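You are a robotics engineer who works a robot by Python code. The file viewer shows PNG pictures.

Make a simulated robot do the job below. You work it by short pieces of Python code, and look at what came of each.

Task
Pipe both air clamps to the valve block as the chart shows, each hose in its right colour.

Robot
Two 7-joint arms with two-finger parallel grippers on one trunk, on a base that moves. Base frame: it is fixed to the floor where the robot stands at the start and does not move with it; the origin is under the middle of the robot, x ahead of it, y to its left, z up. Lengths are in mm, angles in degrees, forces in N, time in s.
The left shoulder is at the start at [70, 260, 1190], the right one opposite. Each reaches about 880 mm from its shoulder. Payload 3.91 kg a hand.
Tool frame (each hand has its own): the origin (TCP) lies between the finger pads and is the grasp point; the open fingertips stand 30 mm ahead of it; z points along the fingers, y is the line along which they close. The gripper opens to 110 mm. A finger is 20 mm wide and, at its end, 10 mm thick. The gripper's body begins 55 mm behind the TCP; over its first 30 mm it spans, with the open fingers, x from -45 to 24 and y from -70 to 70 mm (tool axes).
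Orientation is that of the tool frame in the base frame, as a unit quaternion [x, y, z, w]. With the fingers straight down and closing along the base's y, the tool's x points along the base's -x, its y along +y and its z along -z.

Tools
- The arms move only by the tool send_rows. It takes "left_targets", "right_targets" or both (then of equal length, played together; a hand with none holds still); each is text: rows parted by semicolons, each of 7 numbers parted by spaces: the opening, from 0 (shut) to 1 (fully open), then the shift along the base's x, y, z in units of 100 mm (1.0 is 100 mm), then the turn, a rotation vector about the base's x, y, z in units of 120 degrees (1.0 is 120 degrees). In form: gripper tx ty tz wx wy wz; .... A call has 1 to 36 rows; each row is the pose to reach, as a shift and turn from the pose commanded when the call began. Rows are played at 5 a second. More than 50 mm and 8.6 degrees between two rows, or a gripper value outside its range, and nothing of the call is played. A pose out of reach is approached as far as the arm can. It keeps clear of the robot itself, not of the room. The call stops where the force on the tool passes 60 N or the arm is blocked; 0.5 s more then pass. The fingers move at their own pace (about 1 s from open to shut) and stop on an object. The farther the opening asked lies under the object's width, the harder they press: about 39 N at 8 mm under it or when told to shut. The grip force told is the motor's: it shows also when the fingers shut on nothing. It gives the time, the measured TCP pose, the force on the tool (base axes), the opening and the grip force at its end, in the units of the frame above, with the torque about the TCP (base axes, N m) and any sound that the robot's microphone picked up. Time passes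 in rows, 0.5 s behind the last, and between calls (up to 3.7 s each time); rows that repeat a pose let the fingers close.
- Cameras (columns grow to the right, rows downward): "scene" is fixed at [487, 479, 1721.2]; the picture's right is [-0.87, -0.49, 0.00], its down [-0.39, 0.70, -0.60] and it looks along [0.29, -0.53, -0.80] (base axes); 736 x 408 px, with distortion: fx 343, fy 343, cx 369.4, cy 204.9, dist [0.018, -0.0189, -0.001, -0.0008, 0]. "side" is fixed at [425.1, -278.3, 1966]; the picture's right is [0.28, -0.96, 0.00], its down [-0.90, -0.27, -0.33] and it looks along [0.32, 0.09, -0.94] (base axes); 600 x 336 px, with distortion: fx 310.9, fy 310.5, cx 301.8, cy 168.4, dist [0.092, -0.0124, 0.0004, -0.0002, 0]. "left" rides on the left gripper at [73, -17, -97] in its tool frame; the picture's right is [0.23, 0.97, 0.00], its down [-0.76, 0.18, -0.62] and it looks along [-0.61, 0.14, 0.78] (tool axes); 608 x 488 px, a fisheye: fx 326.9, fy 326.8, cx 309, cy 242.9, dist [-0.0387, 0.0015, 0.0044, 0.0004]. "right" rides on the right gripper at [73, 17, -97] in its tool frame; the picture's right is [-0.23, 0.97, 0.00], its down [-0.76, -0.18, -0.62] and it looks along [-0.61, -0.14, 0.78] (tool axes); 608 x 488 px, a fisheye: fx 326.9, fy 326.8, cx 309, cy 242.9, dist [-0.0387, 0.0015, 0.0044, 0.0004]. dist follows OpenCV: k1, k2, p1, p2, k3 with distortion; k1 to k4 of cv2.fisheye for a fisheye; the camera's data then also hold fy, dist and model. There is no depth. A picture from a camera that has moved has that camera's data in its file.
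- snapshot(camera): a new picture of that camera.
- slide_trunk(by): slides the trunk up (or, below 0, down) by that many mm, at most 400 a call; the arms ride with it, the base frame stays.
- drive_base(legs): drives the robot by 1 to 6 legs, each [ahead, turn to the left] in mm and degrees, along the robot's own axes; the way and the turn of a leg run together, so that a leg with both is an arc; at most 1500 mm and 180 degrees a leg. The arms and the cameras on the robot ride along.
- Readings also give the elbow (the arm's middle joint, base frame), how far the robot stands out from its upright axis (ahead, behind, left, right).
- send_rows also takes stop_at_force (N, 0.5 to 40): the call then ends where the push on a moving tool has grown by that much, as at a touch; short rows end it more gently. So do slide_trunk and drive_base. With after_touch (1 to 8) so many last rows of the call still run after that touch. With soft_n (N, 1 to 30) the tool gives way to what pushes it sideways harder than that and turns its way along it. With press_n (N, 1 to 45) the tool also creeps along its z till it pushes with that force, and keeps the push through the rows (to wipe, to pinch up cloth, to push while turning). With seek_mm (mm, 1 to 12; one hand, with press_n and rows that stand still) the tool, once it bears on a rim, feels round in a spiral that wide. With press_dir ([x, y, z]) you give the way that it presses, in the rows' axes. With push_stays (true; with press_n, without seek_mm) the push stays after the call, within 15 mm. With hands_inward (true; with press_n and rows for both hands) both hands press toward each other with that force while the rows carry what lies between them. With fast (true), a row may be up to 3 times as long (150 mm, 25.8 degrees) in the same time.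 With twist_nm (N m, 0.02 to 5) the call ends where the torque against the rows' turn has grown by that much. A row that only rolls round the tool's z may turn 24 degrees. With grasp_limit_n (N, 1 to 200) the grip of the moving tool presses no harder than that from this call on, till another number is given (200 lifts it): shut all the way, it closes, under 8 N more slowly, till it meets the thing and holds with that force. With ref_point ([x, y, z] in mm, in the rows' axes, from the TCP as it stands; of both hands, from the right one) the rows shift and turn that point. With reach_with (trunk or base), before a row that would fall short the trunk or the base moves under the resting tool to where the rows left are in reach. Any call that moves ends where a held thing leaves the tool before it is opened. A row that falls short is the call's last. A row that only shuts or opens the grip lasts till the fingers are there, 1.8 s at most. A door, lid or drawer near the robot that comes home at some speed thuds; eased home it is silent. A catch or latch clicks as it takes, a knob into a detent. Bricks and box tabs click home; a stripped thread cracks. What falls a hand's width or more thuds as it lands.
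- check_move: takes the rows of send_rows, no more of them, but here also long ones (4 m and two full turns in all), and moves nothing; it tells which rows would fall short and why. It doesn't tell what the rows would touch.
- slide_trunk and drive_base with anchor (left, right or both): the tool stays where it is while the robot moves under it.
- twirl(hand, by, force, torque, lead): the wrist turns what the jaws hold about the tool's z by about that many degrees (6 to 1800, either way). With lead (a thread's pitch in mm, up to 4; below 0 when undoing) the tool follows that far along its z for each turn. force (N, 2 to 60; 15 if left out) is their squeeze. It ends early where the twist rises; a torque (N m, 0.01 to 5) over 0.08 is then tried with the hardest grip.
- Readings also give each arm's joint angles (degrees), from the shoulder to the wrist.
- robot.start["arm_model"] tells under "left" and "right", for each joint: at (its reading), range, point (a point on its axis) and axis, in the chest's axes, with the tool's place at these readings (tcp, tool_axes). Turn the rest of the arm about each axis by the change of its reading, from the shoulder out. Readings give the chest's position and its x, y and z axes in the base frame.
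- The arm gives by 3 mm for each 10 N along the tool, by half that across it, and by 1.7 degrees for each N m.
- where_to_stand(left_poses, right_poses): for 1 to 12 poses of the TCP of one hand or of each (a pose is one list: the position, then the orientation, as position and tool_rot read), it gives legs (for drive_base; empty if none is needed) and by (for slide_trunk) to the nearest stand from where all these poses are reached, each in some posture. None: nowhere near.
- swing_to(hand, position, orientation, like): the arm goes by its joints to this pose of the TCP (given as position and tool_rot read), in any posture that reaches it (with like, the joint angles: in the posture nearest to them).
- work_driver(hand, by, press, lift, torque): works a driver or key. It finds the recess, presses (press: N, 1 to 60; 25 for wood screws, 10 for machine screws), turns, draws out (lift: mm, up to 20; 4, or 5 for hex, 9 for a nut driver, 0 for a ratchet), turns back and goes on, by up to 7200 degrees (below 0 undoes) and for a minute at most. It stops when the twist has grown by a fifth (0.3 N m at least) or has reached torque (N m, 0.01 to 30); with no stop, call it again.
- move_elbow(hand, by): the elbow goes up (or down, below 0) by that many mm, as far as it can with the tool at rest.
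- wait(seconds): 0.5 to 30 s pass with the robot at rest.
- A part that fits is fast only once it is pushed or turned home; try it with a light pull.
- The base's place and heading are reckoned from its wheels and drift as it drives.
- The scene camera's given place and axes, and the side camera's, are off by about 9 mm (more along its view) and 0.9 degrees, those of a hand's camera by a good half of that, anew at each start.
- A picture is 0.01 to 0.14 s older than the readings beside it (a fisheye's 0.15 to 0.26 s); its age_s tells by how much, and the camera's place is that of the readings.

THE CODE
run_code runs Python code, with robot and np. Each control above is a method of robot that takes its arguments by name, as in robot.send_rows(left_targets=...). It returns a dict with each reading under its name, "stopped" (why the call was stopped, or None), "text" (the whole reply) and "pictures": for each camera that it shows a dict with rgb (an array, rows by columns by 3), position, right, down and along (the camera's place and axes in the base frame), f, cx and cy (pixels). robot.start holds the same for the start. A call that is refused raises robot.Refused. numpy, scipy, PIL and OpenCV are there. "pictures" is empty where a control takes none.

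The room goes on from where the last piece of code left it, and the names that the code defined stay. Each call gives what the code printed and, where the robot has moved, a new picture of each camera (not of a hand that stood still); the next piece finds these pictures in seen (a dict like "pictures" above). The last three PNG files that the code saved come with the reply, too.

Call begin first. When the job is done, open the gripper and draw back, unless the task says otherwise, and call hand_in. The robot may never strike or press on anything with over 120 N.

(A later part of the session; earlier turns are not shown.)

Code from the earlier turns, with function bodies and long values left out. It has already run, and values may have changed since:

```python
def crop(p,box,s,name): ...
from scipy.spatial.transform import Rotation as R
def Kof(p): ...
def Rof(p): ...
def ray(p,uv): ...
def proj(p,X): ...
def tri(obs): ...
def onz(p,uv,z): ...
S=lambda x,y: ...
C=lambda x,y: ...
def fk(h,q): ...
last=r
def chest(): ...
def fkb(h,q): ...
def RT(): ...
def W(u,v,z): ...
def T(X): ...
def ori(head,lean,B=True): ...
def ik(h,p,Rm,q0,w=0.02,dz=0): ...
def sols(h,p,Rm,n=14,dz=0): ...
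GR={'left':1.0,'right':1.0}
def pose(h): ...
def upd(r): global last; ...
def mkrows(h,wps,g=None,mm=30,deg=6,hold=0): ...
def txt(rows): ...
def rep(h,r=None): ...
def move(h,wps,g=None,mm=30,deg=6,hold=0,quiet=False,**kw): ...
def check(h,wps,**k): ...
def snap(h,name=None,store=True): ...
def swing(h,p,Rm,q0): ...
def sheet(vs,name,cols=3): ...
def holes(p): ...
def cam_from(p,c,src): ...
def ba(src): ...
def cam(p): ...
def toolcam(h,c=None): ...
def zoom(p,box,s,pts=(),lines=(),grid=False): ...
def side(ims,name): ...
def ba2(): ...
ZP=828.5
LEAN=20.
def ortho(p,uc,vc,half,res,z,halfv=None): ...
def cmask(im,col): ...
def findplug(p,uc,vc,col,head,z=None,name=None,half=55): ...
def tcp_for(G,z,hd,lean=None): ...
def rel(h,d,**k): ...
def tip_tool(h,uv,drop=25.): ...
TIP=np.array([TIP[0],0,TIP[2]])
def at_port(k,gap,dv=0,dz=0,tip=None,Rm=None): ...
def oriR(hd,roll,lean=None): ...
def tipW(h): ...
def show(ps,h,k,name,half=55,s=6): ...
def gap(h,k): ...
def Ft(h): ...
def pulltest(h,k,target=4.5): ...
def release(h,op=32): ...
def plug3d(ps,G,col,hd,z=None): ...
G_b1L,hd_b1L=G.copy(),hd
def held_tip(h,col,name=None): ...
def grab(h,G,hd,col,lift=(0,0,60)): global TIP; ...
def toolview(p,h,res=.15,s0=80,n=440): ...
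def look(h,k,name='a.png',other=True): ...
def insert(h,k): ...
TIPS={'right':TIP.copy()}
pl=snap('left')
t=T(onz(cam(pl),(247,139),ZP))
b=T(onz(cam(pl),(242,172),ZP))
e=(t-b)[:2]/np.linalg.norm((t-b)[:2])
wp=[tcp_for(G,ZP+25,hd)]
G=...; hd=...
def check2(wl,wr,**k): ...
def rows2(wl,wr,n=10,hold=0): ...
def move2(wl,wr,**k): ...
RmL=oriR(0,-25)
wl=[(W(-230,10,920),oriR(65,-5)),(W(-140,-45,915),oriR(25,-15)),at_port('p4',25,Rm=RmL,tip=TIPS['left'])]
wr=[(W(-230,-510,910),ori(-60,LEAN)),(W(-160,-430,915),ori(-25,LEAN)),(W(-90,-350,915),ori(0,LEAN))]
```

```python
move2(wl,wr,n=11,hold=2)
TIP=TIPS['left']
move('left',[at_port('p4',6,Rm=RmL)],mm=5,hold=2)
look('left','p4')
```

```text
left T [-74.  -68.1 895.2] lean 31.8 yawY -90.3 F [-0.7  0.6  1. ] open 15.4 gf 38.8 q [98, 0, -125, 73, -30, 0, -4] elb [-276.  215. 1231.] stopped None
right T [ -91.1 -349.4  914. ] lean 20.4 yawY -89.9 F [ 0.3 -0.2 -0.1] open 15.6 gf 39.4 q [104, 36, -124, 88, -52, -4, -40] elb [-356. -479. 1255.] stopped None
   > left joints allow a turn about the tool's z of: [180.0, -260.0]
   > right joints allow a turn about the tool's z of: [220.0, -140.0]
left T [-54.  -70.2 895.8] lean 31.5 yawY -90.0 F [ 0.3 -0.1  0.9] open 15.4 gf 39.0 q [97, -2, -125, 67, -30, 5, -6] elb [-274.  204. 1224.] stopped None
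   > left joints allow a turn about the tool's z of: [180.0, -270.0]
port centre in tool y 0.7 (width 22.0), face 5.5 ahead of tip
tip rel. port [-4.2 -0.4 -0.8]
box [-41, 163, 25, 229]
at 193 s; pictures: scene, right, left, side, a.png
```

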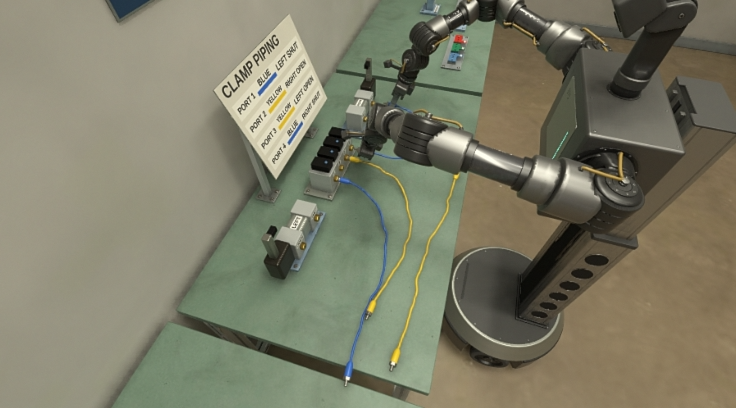

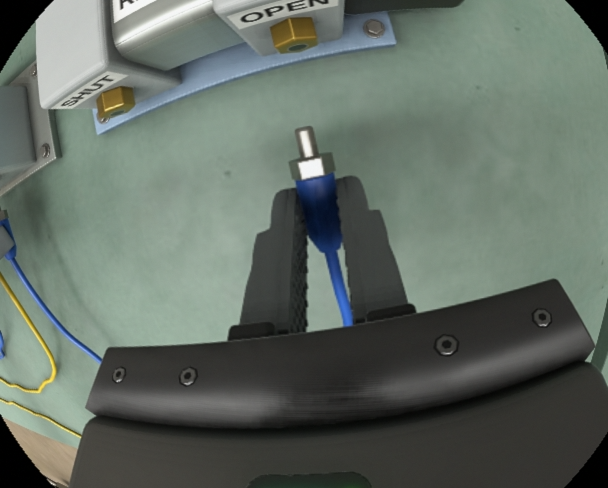

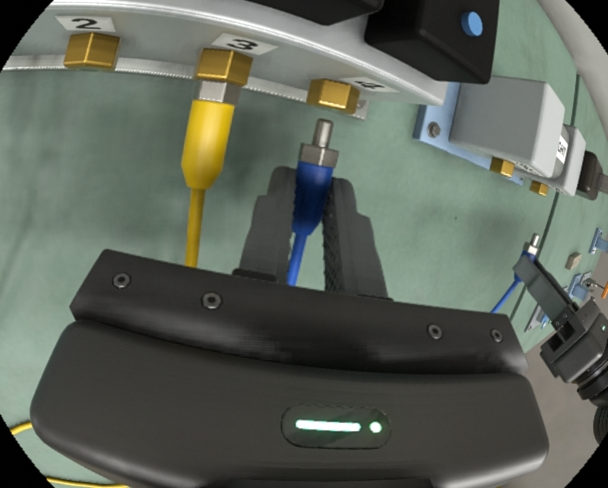

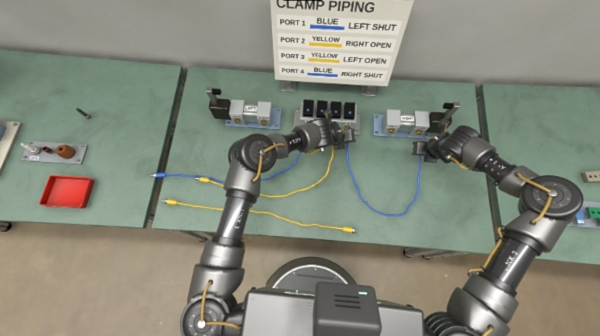

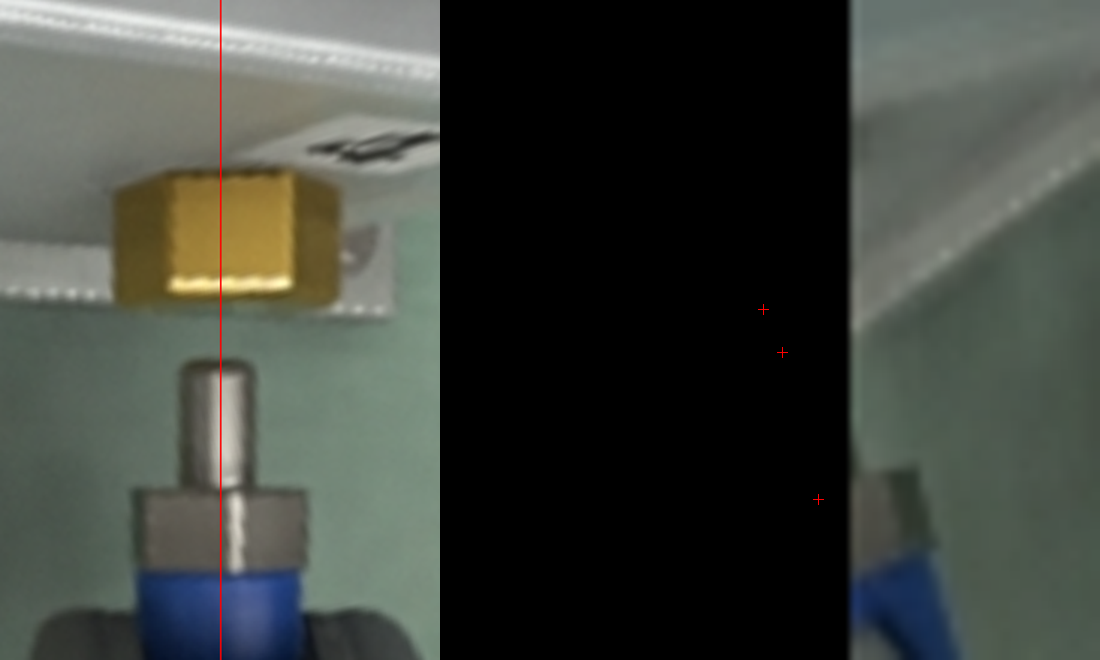

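```python
def shift_y(h,dy):
    p0,R0=pose(h); move(h,[(p0+dy*R0[:,1],None)],hold=1,quiet=True)
shift_y('left',.9)
move('right',[(W(-90,-285,925),ori(0,LEAN))],mm=15,hold=2)
look('left','p4')
```

```text
right T [ -91.6 -285.   926.5] lean 19.9 yawY -89.8 F [-0.1 -0.3 -0.5] open 15.6 gf 39.2 q [104, 30, -120, 90, -56, -5, -32] elb [-332. -441. 1265.] stopped None
   > right joints allow a turn about the tool's z of: [210.0, -150.0]
port centre in tool y -0.1 (width 21.9), face 4.9 ahead of tip
tip rel. port [-5.  -0.5  0.5]
box [0, 134, 66, 200]
at 195 s; pictures: scene, right, side, a.png
```

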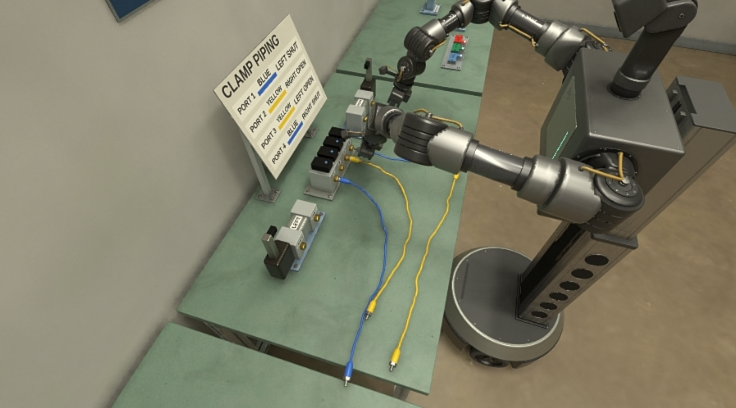

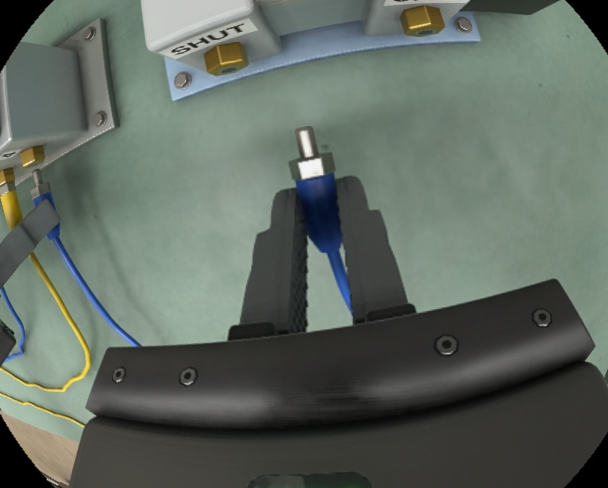

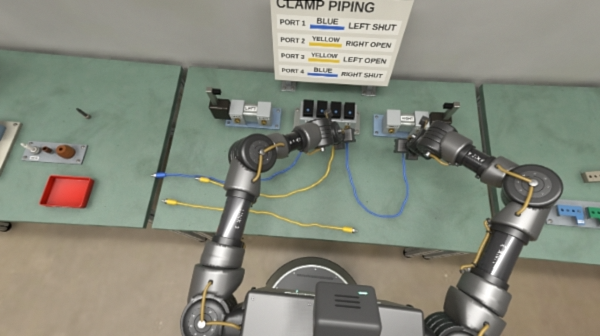

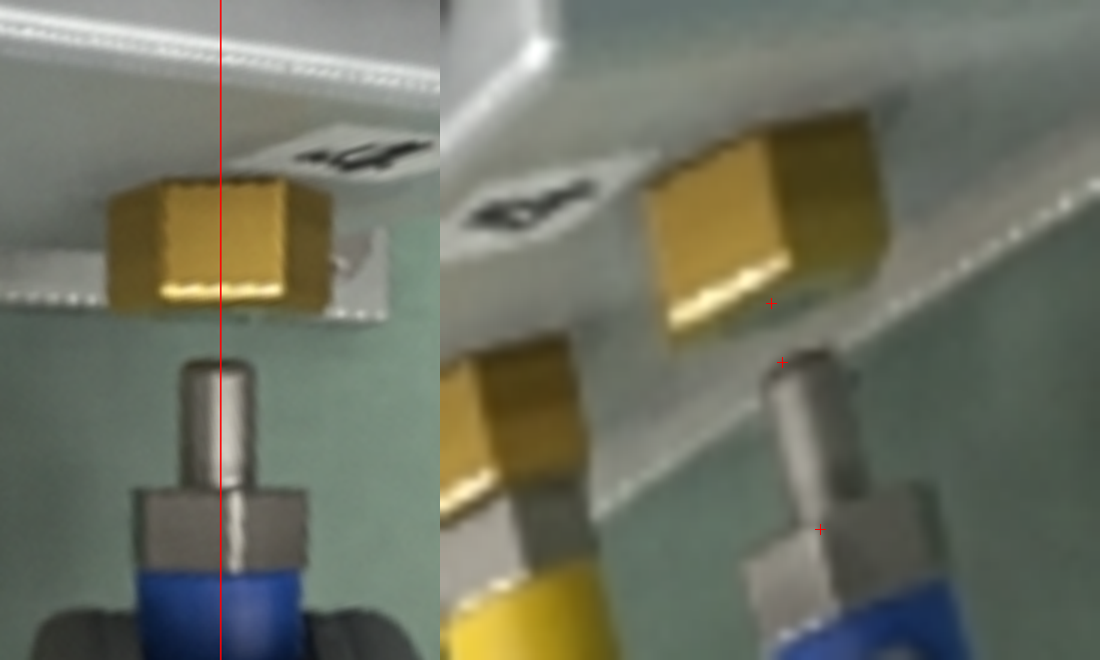

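```python
ok=insert('left','p4'); print(ok)
look('left','p4')
```

```text
left T [-43.4 -70.5 898.4] lean 30.9 yawY -89.6 F [-0.2  1.3 -0.8] open 15.4 gf 39.0 q [96, -3, -126, 63, -31, 8, -7] elb [-278.  193. 1222.] stopped stopped in row 18 (left hand): the force on the tool changed by as much as was asked; the commanded pose now lies on the row's line, as far along as the tool got
   > left joints allow a turn about the tool's z of: [180.0, -280.0]
   > stopped in row 18 (left hand): the force on the tool changed by as much as was asked; the commanded pose now lies on the row's line, as far along as the tool got
tip rel. port [ 6.3 -0.4  1.4]
left T [-36.3 -70.6 897.7] lean 30.8 yawY -89.9 F [-21.2   7.1   1. ] open 15.4 gf 39.1 q [96, -4, -126, 59, -31, 11, -8] elb [-276.  189. 1217.] stopped None
   > left joints allow a turn about the tool's z of: [180.0, -290.0]
   > heard: snap
tip rel. port [13.1 -0.9  0.4]
[-13.5   4.4   0.9] tip rel. port [13.1 -1.   0.5]
[-1.6  2.1 -0.2] tip rel. port [12.7 -0.3  1.3]
[4.  2.3 1.7] tip rel. port [12.6 -0.4  1.4]
[2.6 1.9 0.6] tip rel. port [12.6 -0.4  1.4]
[ 5.8  1.6 -1.1] tip rel. port [12.6 -0.3  1.4]
True
port centre in tool y -0.2 (width 21.8), face -11.8 ahead of tip
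tip rel. port [12.6 -0.3  1.4]
box [-2, 124, 64, 190]
at 206 s; pictures: scene, left, side, a.png
```

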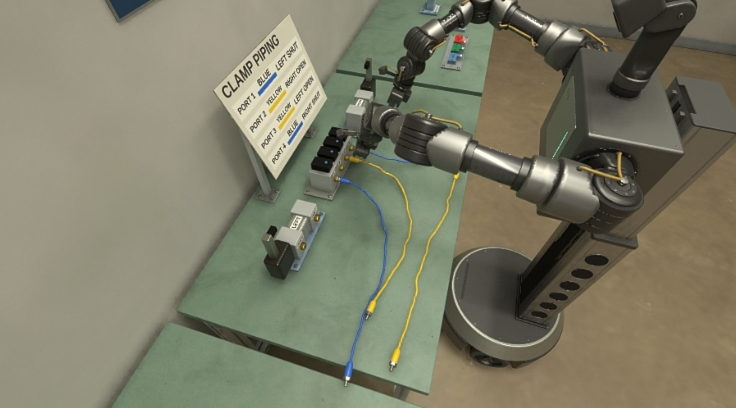

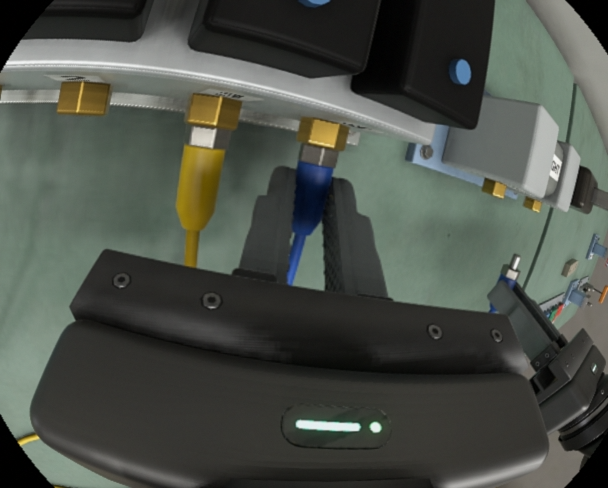

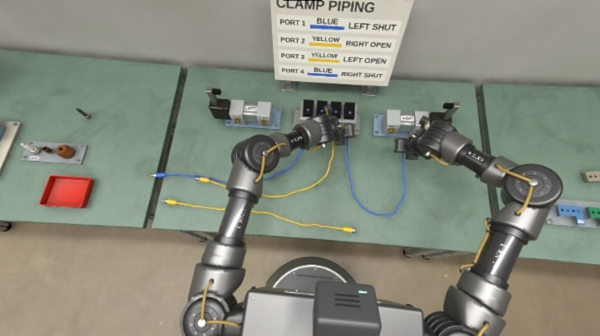

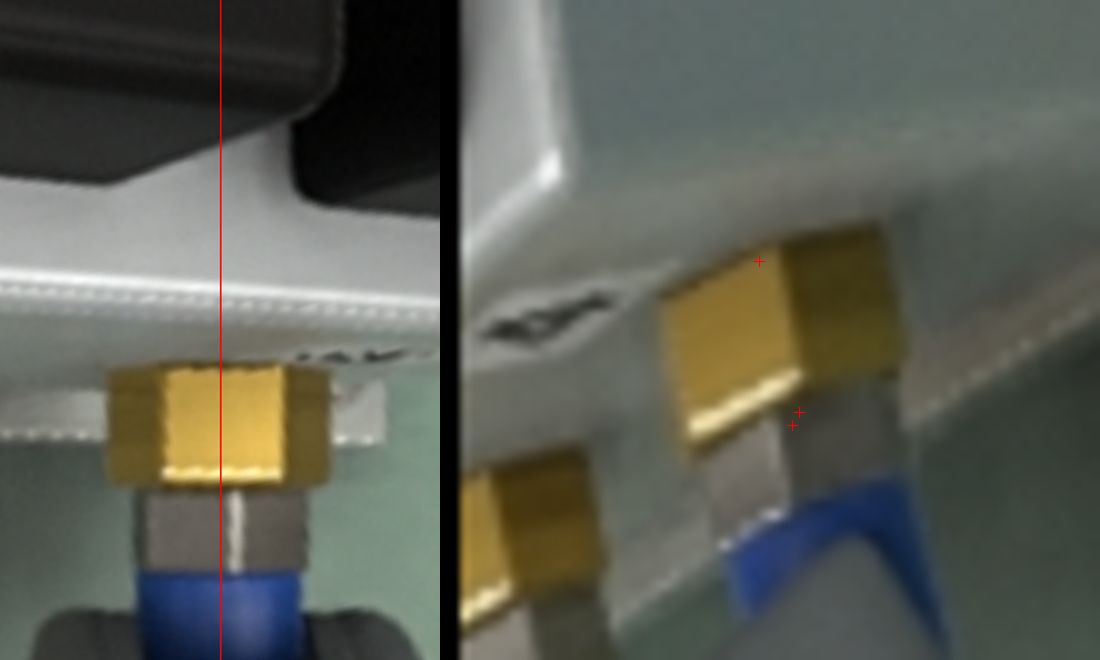

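```python
release('left',30)
move('left',[(W(-85,-30,945),oriR(-10,-25,30))],hold=1)
TIP=TIPS['right']
move('right',[at_port('Ra',25),at_port('Ra',6)],mm=8,hold=2)
look('right','Ra')
```

```text
left T [-39.2 -72.7 897.3] lean 31.5 yawY -89.8 F [ 0.6  0.6 -0.2] open 30.6 gf 0.1 q [96, -3, -125, 62, -31, 8, -8] elb [-275.  195. 1220.] stopped None
   > left joints allow a turn about the tool's z of: [180.0, -280.0]
left T [-57.1 -50.1 945. ] lean 31.7 yawY -89.7 F [-0.2  0.2  0.2] open 30.6 gf 0.1 q [102, 3, -122, 74, -34, 5, -5] elb [-275.  235. 1261.] stopped None
   > left joints allow a turn about the tool's z of: [180.0, -230.0]
left T [-84.  -28.6 944.7] lean 38.2 yawY -100.1 F [-1.1  0.3  0.7] open 30.6 gf 0.1 q [104, 9, -125, 89, -27, -8, -10] elb [-280.  277. 1271.] stopped None
   > left joints allow a turn about the tool's z of: [170.0, -220.0]
right T [ -55.7 -249.5  901.3] lean 20.0 yawY -89.8 F [-0.7 -0.2 -0.6] open 15.6 gf 39.2 q [99, 22, -120, 78, -54, -3, -34] elb [-311. -396. 1239.] stopped None
   > right joints allow a turn about the tool's z of: [220.0, -150.0]
port centre in tool y 0.1 (width 19.5), face 7.3 ahead of tip
tip rel. port [-5.2 -0.   0.4]
box [436, 98, 502, 164]
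at 212 s; pictures: scene, right, left, side, a.png
```

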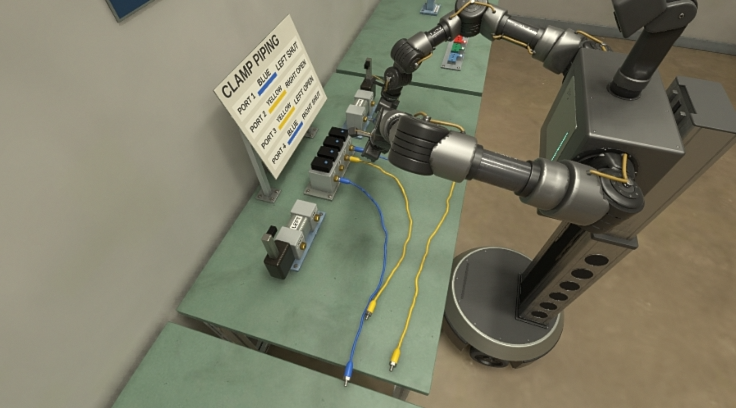

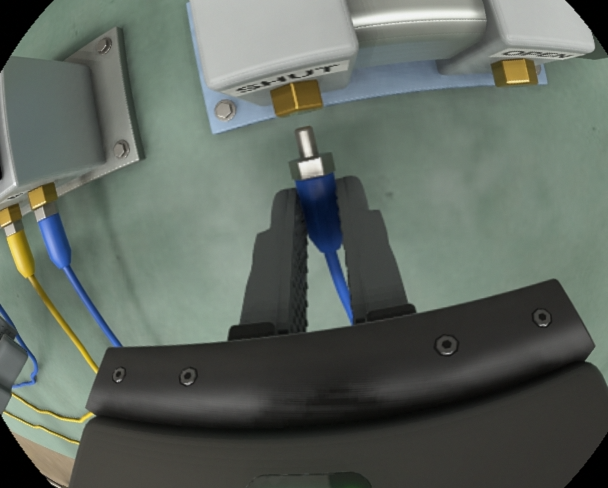

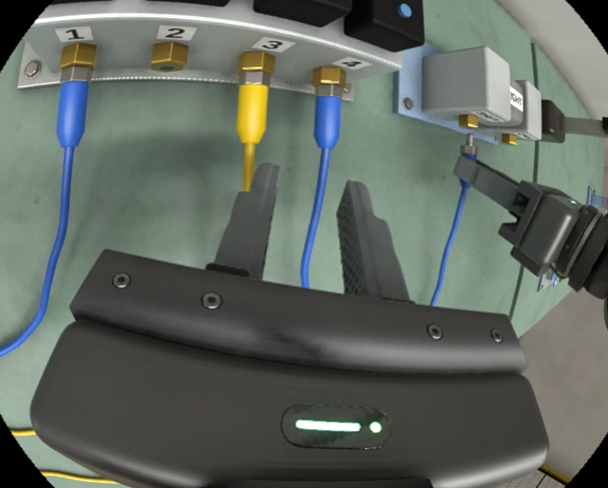

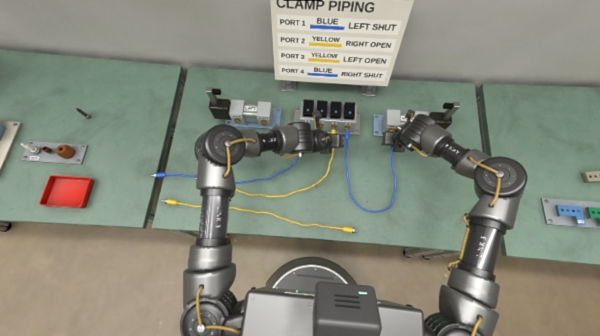

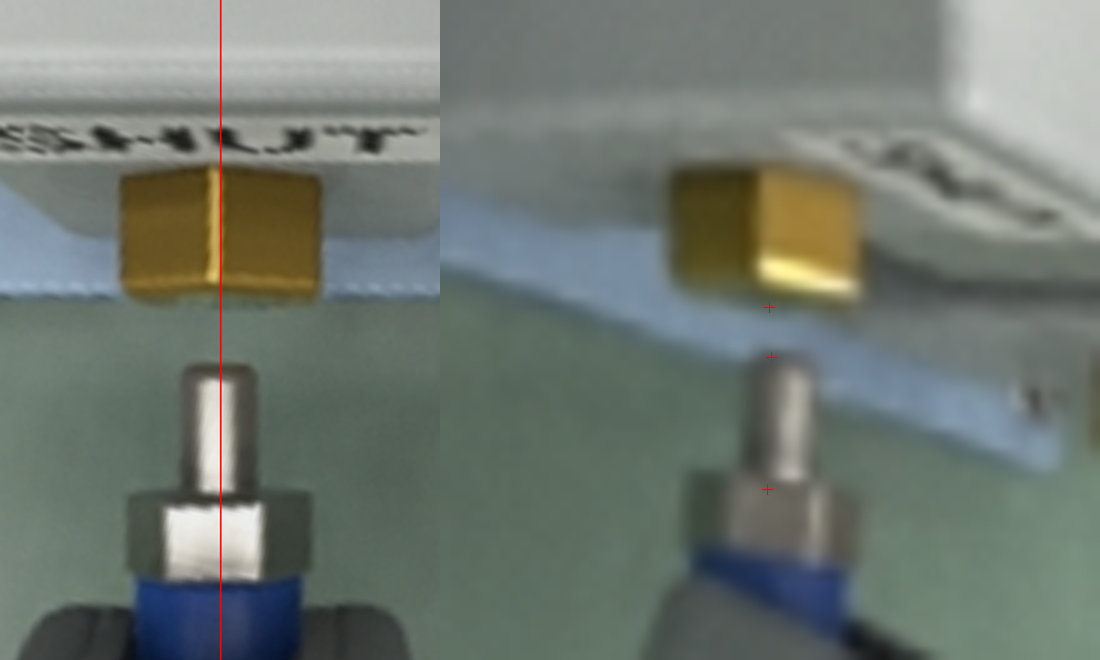

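```python
rel('right',(0,0,-1.4),quiet=True,hold=1)
ok=insert('right','Ra'); print(ok)
look('right','Ra')
```

```text
right T [ -43.6 -250.4  898.7] lean 19.7 yawY -90.1 F [-0.3 -0.3 -1.4] open 15.6 gf 38.9 q [98, 20, -120, 73, -54, -1, -36] elb [-303. -384. 1233.] stopped stopped in row 19 (right hand): the force on the tool changed by as much as was asked; the commanded pose now lies on the row's line, as far along as the tool got
   > right joints allow a turn about the tool's z of: [230.0, -150.0]
   > stopped in row 19 (right hand): the force on the tool changed by as much as was asked; the commanded pose now lies on the row's line, as far along as the tool got
tip rel. port [ 6.7 -1.1 -2.4]
right T [ -36.6 -251.   899.4] lean 18.2 yawY -89.9 F [-20.9   0.5  -2.6] open 15.6 gf 39.0 q [98, 18, -121, 68, -55, 3, -38] elb [-301. -370. 1231.] stopped None
   > right joints allow a turn about the tool's z of: [240.0, -150.0]
   > heard: snap
tip rel. port [13.1 -1.6 -2.9]
[-10.1  -0.3   0.5] tip rel. port [13.1 -1.7 -2.7]
[ 0.5  1.3 -1.7] tip rel. port [14.  -1.2 -3.1]
[ 5.4  0.2 -2.3] tip rel. port [13.9 -1.1 -3.2]
True
port centre in tool y -0.5 (width 20.1), face -11.8 ahead of tip
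tip rel. port [13.9 -1.1 -3.2]
box [435, 89, 501, 155]
at 222 s; pictures: scene, right, side, a.png
```

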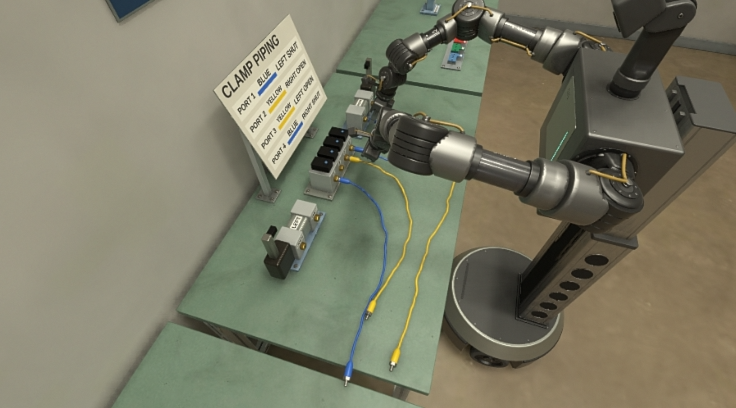

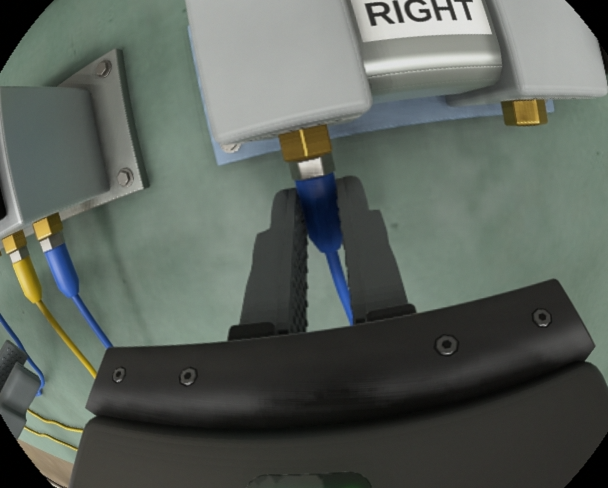

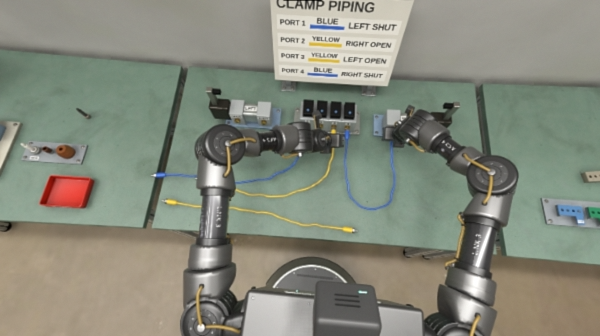

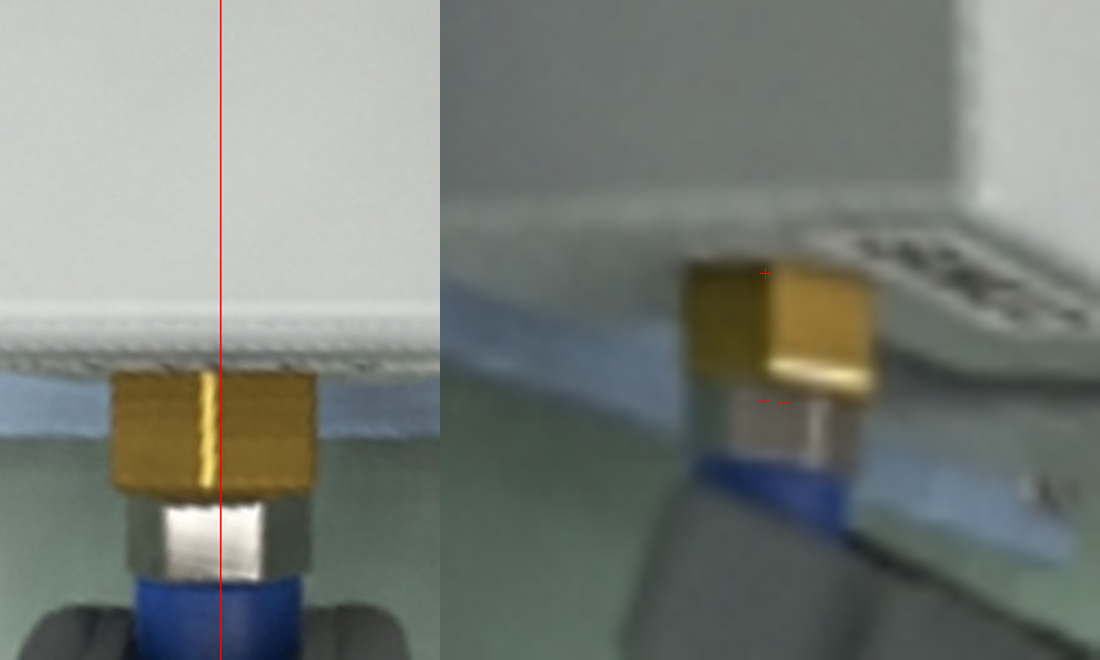

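```python
release('right')
move('left',[(W(-130,150,980),ori(0,LEAN)),(W(-180,420,980),ori(50,LEAN))],g=40/110,quiet=True)
move('left',[(W(-220,590,930),ori(92,LEAN)),tcp_for(G_b1L,ZP+25,hd_b1L)],hold=3)
p=snap('left'); G,hd=findplug(p,*G_b1L,'b',hd_b1L,name='b.png')
wp=[(W(-100,-100,970),oriR(5,15,25)),(W(-90,30,945),oriR(10,25,30))]
if 'every' in check('right',wp)['text']: move('right',wp,hold=1)
```

```text
right T [ -36.8 -250.6  899.1] lean 20.0 yawY -90.1 F [-1.2  0.5 -0.4] open 32.4 gf 0.0 q [98, 20, -120, 72, -54, 0, -37] elb [-304. -382. 1235.] stopped None
   > right joints allow a turn about the tool's z of: [230.0, -150.0]
right T [ -55.9 -250.2  950.7] lean 20.0 yawY -90.1 F [ 0.6 -0.1 -0.8] open 32.4 gf 0.0 q [104, 23, -118, 80, -59, 0, -34] elb [-313. -402. 1269.] stopped None
   > right joints allow a turn about the tool's z of: [220.0, -150.0]
left T [-227.1  607.   875.6] lean 19.7 yawY 5.4 F [ 0.4 -0.3  0.4] open 40.0 gf 0.1 q [104, 58, -131, 79, -72, -5, 28] elb [-424.  556. 1228.] stopped None
   > left joints allow a turn about the tool's z of: [200.0, -150.0]
plug G [-226.4  615.7] head 95.5 width 16.3
every row is in reach
right T [-88.1  30.  944.5] lean 38.0 yawY -80.0 F [-0.3  0.5  0.7] open 32.4 gf 0.1 q [94, 8, -105, 83, -42, -12, -22] elb [-285. -300. 1212.] stopped None
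   > right joints allow a turn about the tool's z of: [230.0, -170.0]
at 235 s; pictures: scene, right, left, side, b.png
```

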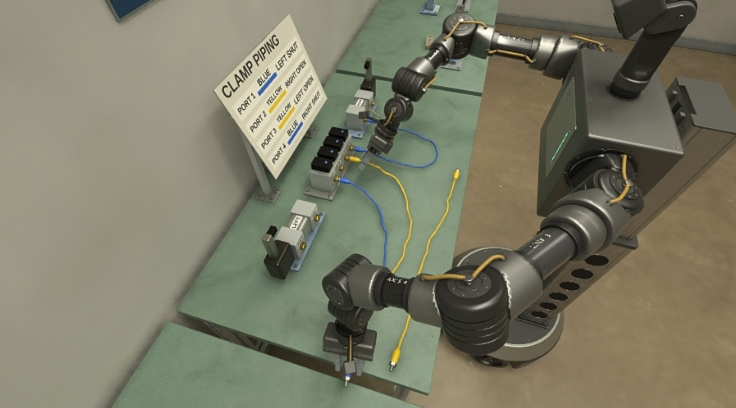

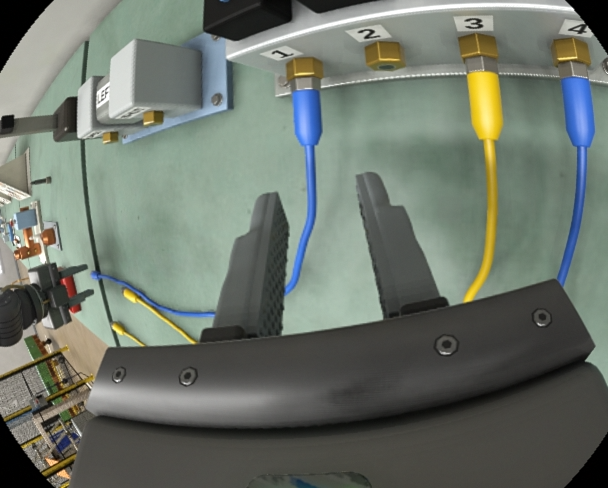

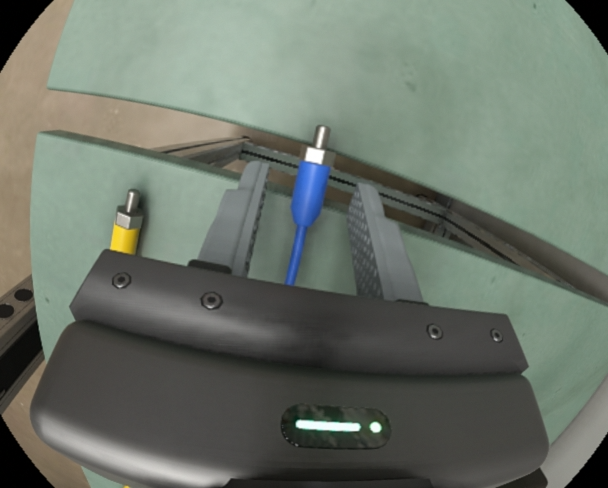

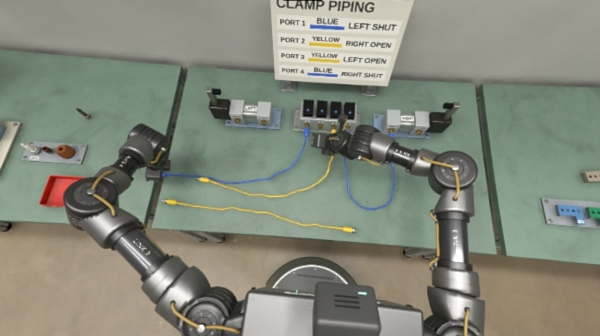

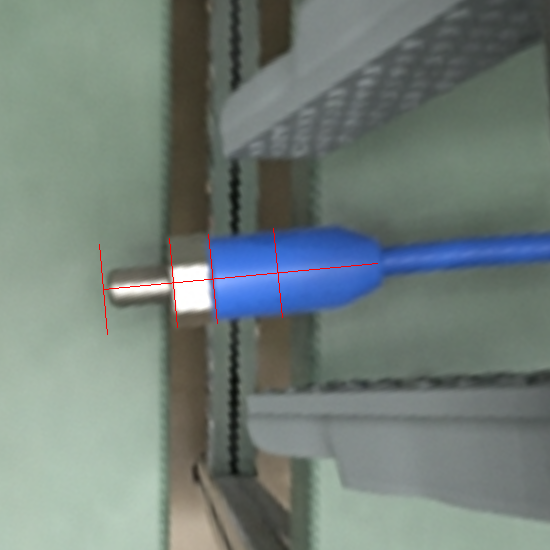

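```python
move('left',[tcp_for(G,ZP+5,hd,lean=16)],mm=8,hold=1)
pt,Rm=tcp_for(G,827.2,hd,lean=16)
move('left',[(pt,Rm)],mm=1,stop_at_force=2.5)
if last['stopped']: rel('left',(0,0,1.5),hold=1)
rel('left',(0,0,0),g=0,hold=6)
rel('left',(0,-3,15),mm=5)
rel('left',(0,-15,55),mm=12,hold=2)
TIP=held_tip('left','b','t.png')
```

```text
left T [-224.2  609.6  858.9] lean 16.3 yawY 5.3 F [ 0.4 -0.7 -0.1] open 40.0 gf 0.0 q [102, 59, -130, 77, -68, -3, 25] elb [-429.  560. 1219.] stopped None
   > left joints allow a turn about the tool's z of: [200.0, -150.0]
left T [-227.5  607.7  852.8] lean 15.9 yawY 5.8 F [-0.   0.4 -0.4] open 40.0 gf 0.2 q [101, 59, -130, 77, -68, -2, 26] elb [-430.  557. 1213.] stopped None
   > left joints allow a turn about the tool's z of: [200.0, -150.0]
left T [-227.1  607.9  852.7] lean 15.8 yawY 5.8 F [-0.3 -0.4  0.1] open 15.3 gf 38.9 q [101, 59, -130, 77, -68, -2, 26] elb [-430.  557. 1213.] stopped None
   > left joints allow a turn about the tool's z of: [200.0, -150.0]
left T [-225.3  604.9  868.1] lean 15.8 yawY 5.8 F [-0.6 -0.1 -0.3] open 15.3 gf 38.6 q [103, 59, -129, 78, -70, -2, 26] elb [-428.  562. 1223.] stopped None
   > left joints allow a turn about the tool's z of: [200.0, -150.0]
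left T [-226.6  589.9  923.1] lean 15.8 yawY 5.8 F [-0.5 -0.5 -0.5] open 15.3 gf 38.5 q [110, 60, -127, 82, -79, -2, 28] elb [-437.  561. 1250.] stopped None
   > left joints allow a turn about the tool's z of: [200.0, -140.0]
front of body 22.6 TIP [32.9  0.  38.6]
at 242 s; pictures: scene, left, side, t.png
```

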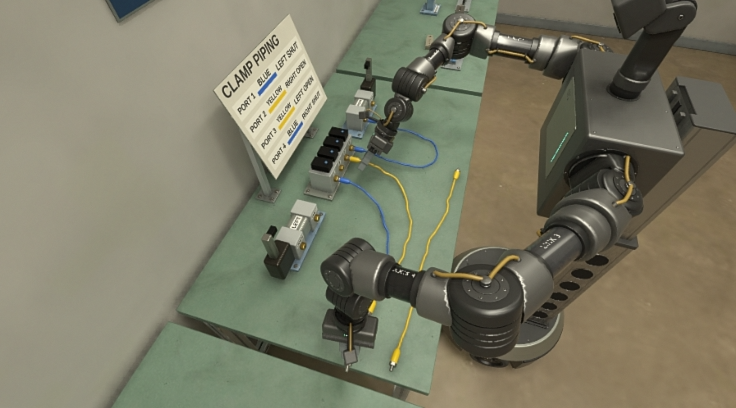

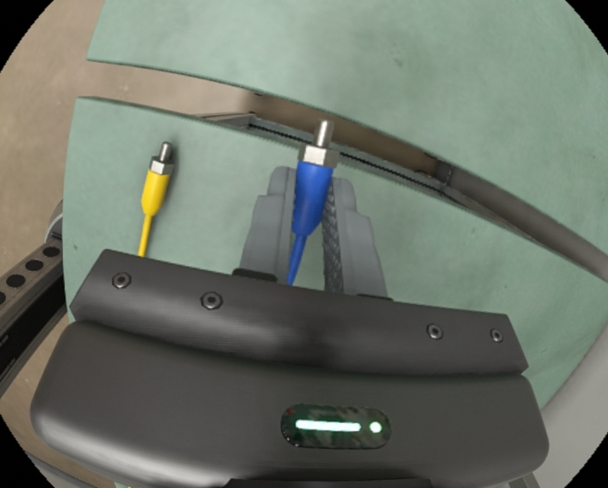

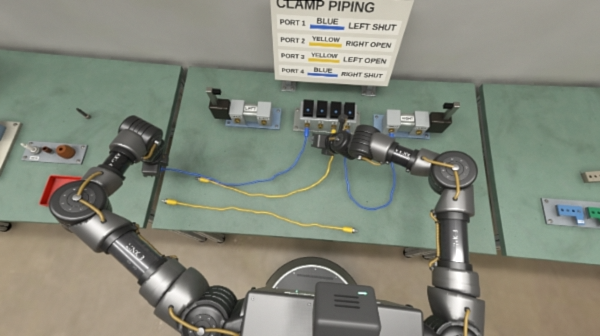

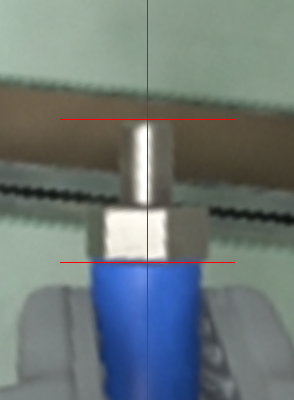

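```python
wp=[(W(-170,500,975),ori(60,LEAN)),(W(-120,380,975),ori(25,LEAN)),(W(-95,265,940),ori(0,LEAN)),at_port('Lb',25)]
if 'every' in check('left',wp+[at_port('Lb',-20)])['text']:
    move('left',wp,mm=20,deg=5,hold=1)
    move('left',[at_port('Lb',6)],mm=5,hold=2)
    look('left','Lb')
```

```text
every row is in reach
left T [-71.6 244.  900.4] lean 19.9 yawY -89.9 F [ 0.7  0.1 -0.3] open 14.9 gf 39.0 q [100, 30, -119, 87, -56, -7, -31] elb [-304.  408. 1241.] stopped None
   > left joints allow a turn about the tool's z of: [150.0, -210.0]
left T [-57.1 245.  896.7] lean 19.9 yawY -89.9 F [ 0.3  0.4 -0.9] open 14.9 gf 38.8 q [99, 28, -119, 82, -55, -5, -34] elb [-301.  399. 1238.] stopped None
   > left joints allow a turn about the tool's z of: [150.0, -220.0]
port centre in tool y 0.4 (width 20.1), face 8.2 ahead of tip
tip rel. port [-8.4  0.5 -2.3]
box [122, 95, 188, 161]
at 249 s; pictures: scene, left, side, a.png
```

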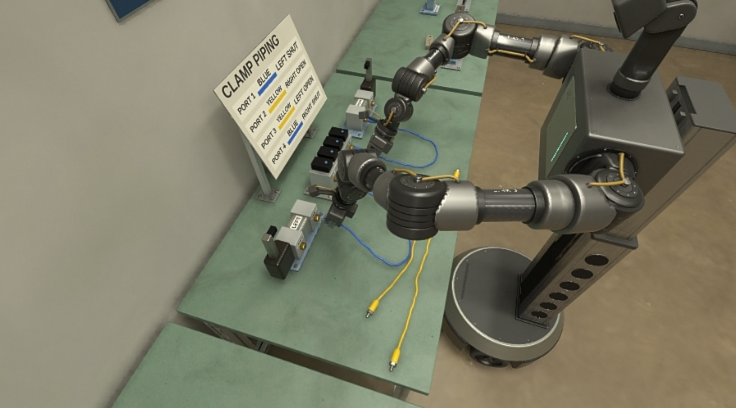

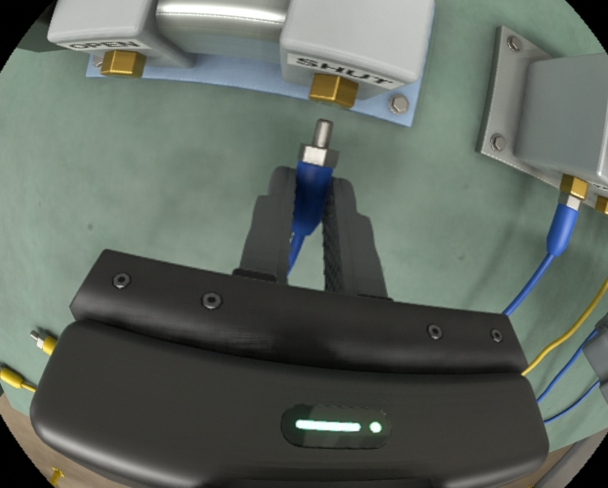

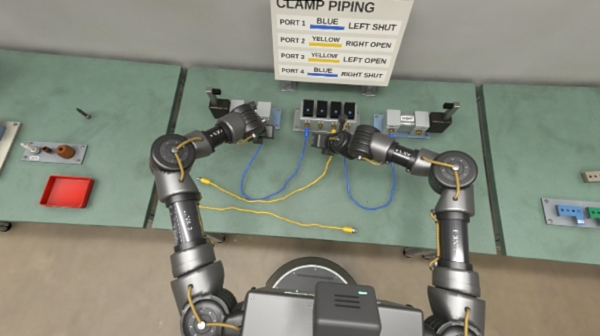

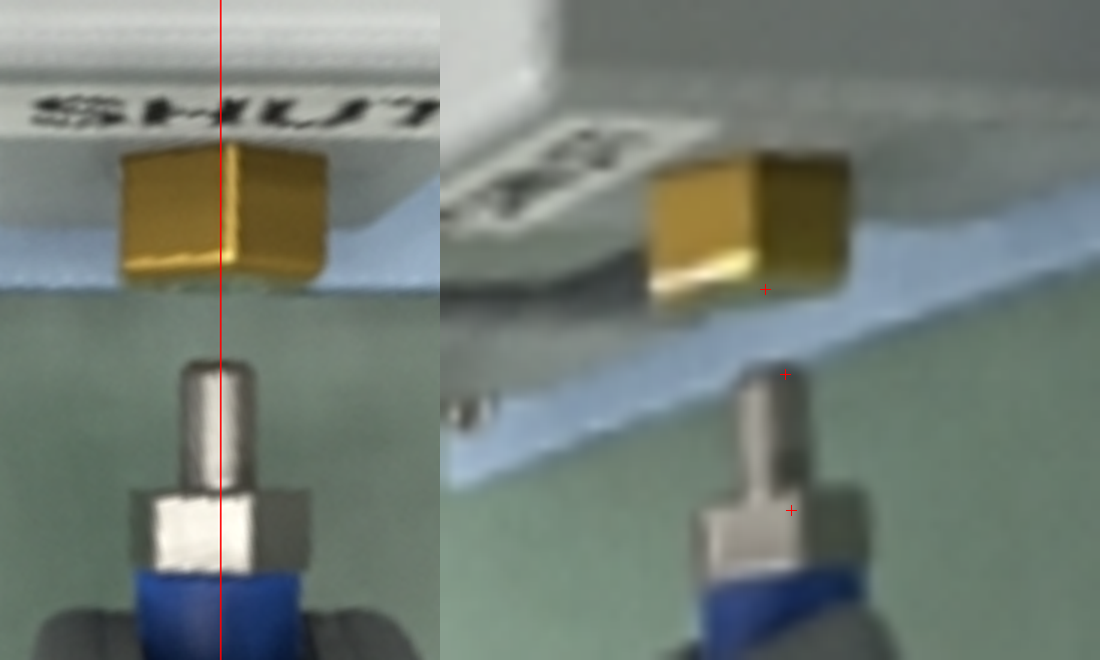

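```python
p0,R0=pose('left'); move('left',[(p0+.6*R0[:,1]+RT()@np.array([3,0,2.]),None)],hold=2,quiet=True)
look('left','Lb','b.png')
ok=insert('left','Lb'); print(ok)
look('left','Lb')
```

```text
port centre in tool y -0.6 (width 19.6), face 4.6 ahead of tip
tip rel. port [-4.8 -0.7  0.5]
box [121, 93, 187, 159]
left T [-41.5 245.5 899.7] lean 19.6 yawY -90.0 F [-1.9  2.8  1.5] open 15.3 gf 39.4 q [99, 26, -120, 77, -55, -3, -36] elb [-296.  386. 1239.] stopped stopped in row 17 (left hand): the force on the tool changed by as much as was asked; the commanded pose now lies on the row's line, as far along as the tool got
   > left joints allow a turn about the tool's z of: [150.0, -230.0]
   > stopped in row 17 (left hand): the force on the tool changed by as much as was asked; the commanded pose now lies on the row's line, as far along as the tool got
tip rel. port [7.1 1.2 0.5]
left T [-35.2 244.8 899.6] lean 19.0 yawY -90.0 F [-21.    3.    1.5] open 15.3 gf 39.4 q [98, 25, -120, 74, -55, -1, -37] elb [-292.  379. 1236.] stopped None
   > left joints allow a turn about the tool's z of: [150.0, -230.0]
   > heard: snap
tip rel. port [13.2  0.3 -0.1]
[-10.4   2.2   0.4] tip rel. port [13.2  0.4 -0. ]
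[ 0.9  2.6 -1.8] tip rel. port [12.9 -0.7  0.4]
[ 3.2  2.3 -2.4] tip rel. port [12.8 -0.8  0.4]
[ 5.9  1.4 -2.5] tip rel. port [12.7 -0.7  0.3]
True
port centre in tool y 0.4 (width 19.8), face -11.8 ahead of tip
tip rel. port [12.7 -0.7  0.3]
box [120, 85, 186, 151]
at 260 s; pictures: scene, left, side, b.png, a.png
```

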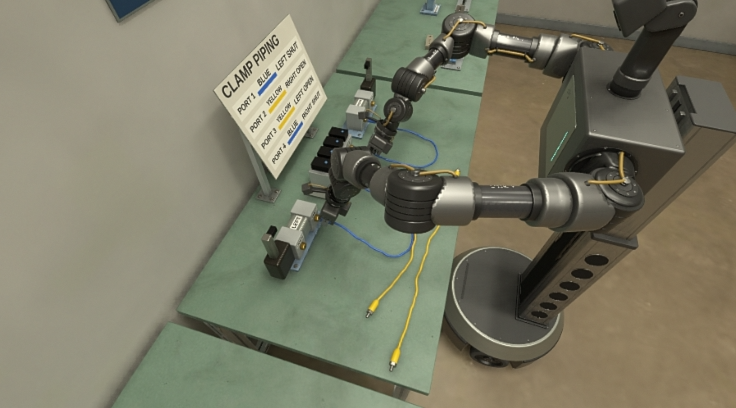

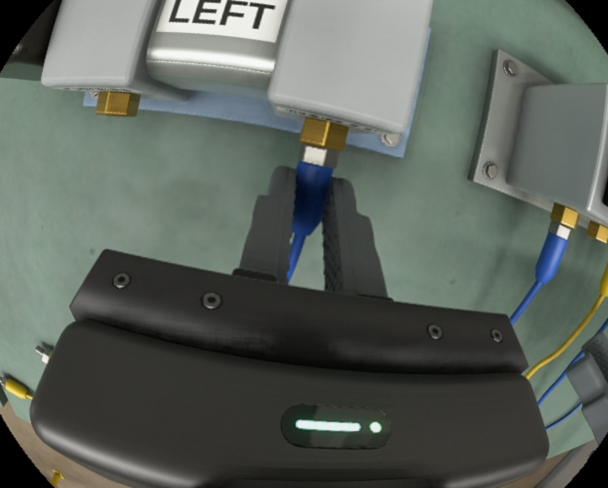

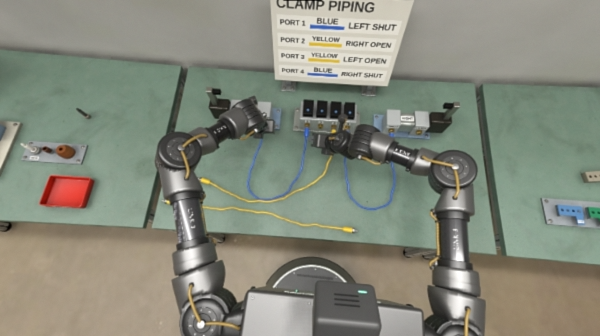

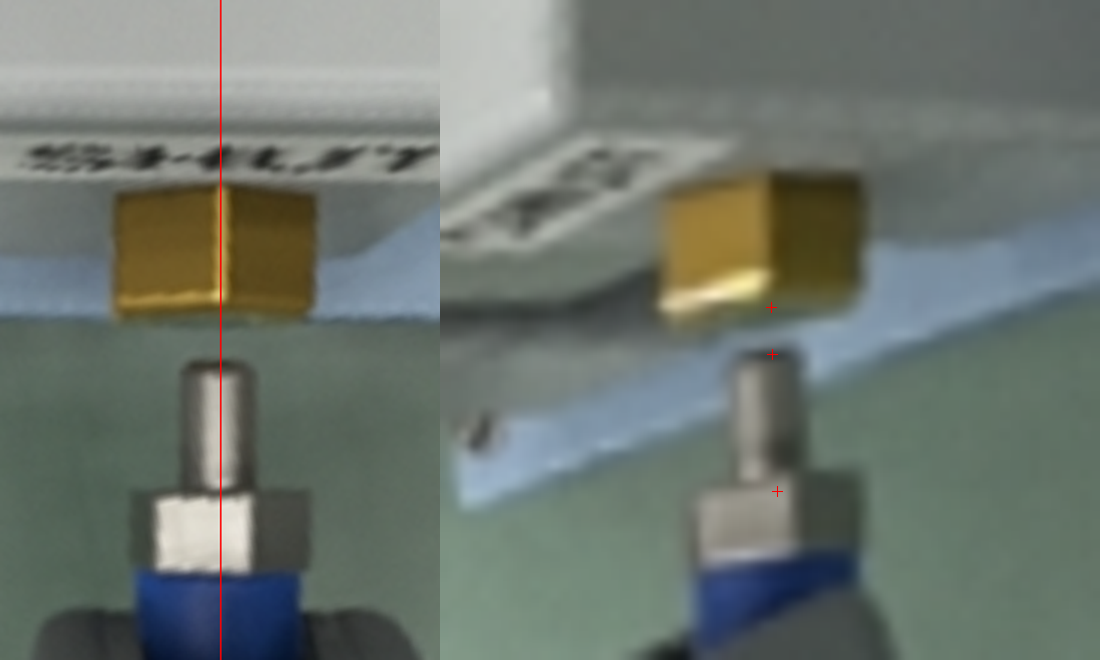

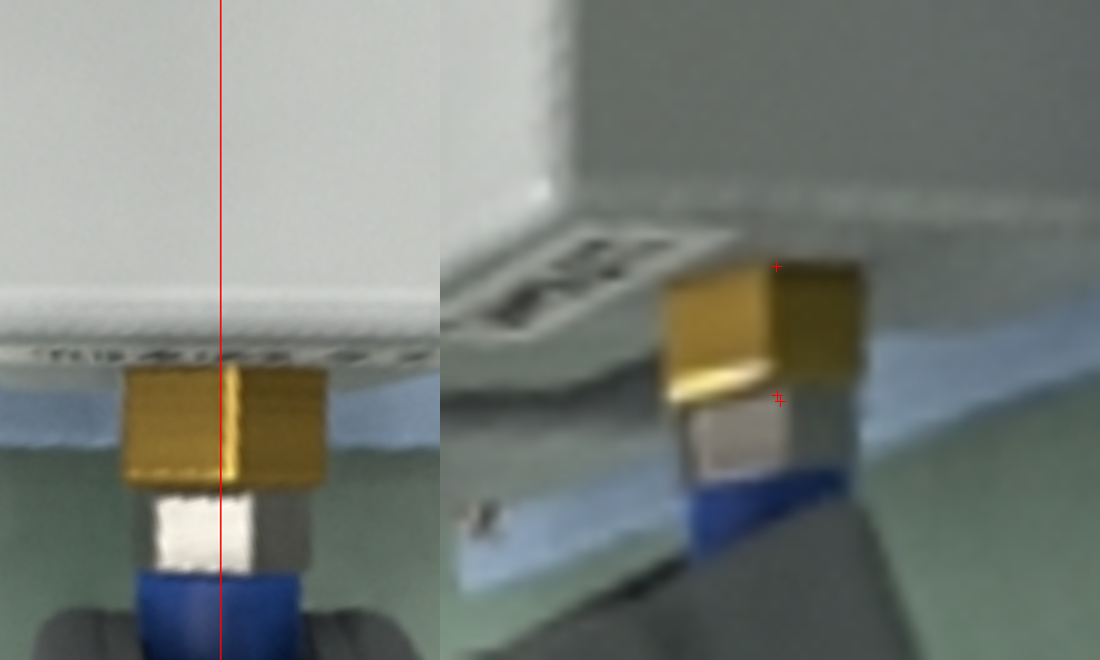

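```python
release('left')
move('left',[(W(-140,340,965),ori(25,LEAN)),(W(-240,440,920),ori(70,LEAN))],g=40/110,hold=2)
p=snap('left'); G,hd=findplug(p,-240,450,'y',70,name='b.png')
move('left',[tcp_for(G,ZP+25,hd)],hold=3)
p=snap('left'); G,hd=findplug(p,*G,'y',hd,name='b.png')
```

```text
left T [-36.9 243.8 900.7] lean 20.3 yawY -90.4 F [ 0.5  0.2 -0.2] open 32.2 gf 0.2 q [99, 26, -120, 77, -54, -3, -36] elb [-298.  383. 1235.] stopped None
   > left joints allow a turn about the tool's z of: [150.0, -230.0]
left T [-55.2 245.4 951.7] lean 20.3 yawY -90.4 F [-0.4  0.8  0. ] open 32.2 gf 0.1 q [104, 29, -118, 84, -60, -2, -33] elb [-310.  400. 1270.] stopped None
   > left joints allow a turn about the tool's z of: [150.0, -210.0]
left T [-241.3  438.8  920.3] lean 19.9 yawY -19.8 F [ 0.   0.  -0.6] open 40.2 gf 0.1 q [110, 52, -126, 113, -79, -12, 41] elb [-396.  527. 1268.] stopped None
   > left joints allow a turn about the tool's z of: [210.0, -130.0]
plug G [-238.   445.7] head 74.7 width 16.6
left T [-239.6  435.4  877.2] lean 20.0 yawY -15.4 F [-0.2 -0.8  0.7] open 40.2 gf 0.0 q [104, 49, -128, 109, -75, -14, 45] elb [-380.  514. 1241.] stopped None
   > left joints allow a turn about the tool's z of: [220.0, -120.0]
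plug G [-237.5  446.7] head 74.5 width 16.3
at 268 s; pictures: scene, left, side, b.png
```

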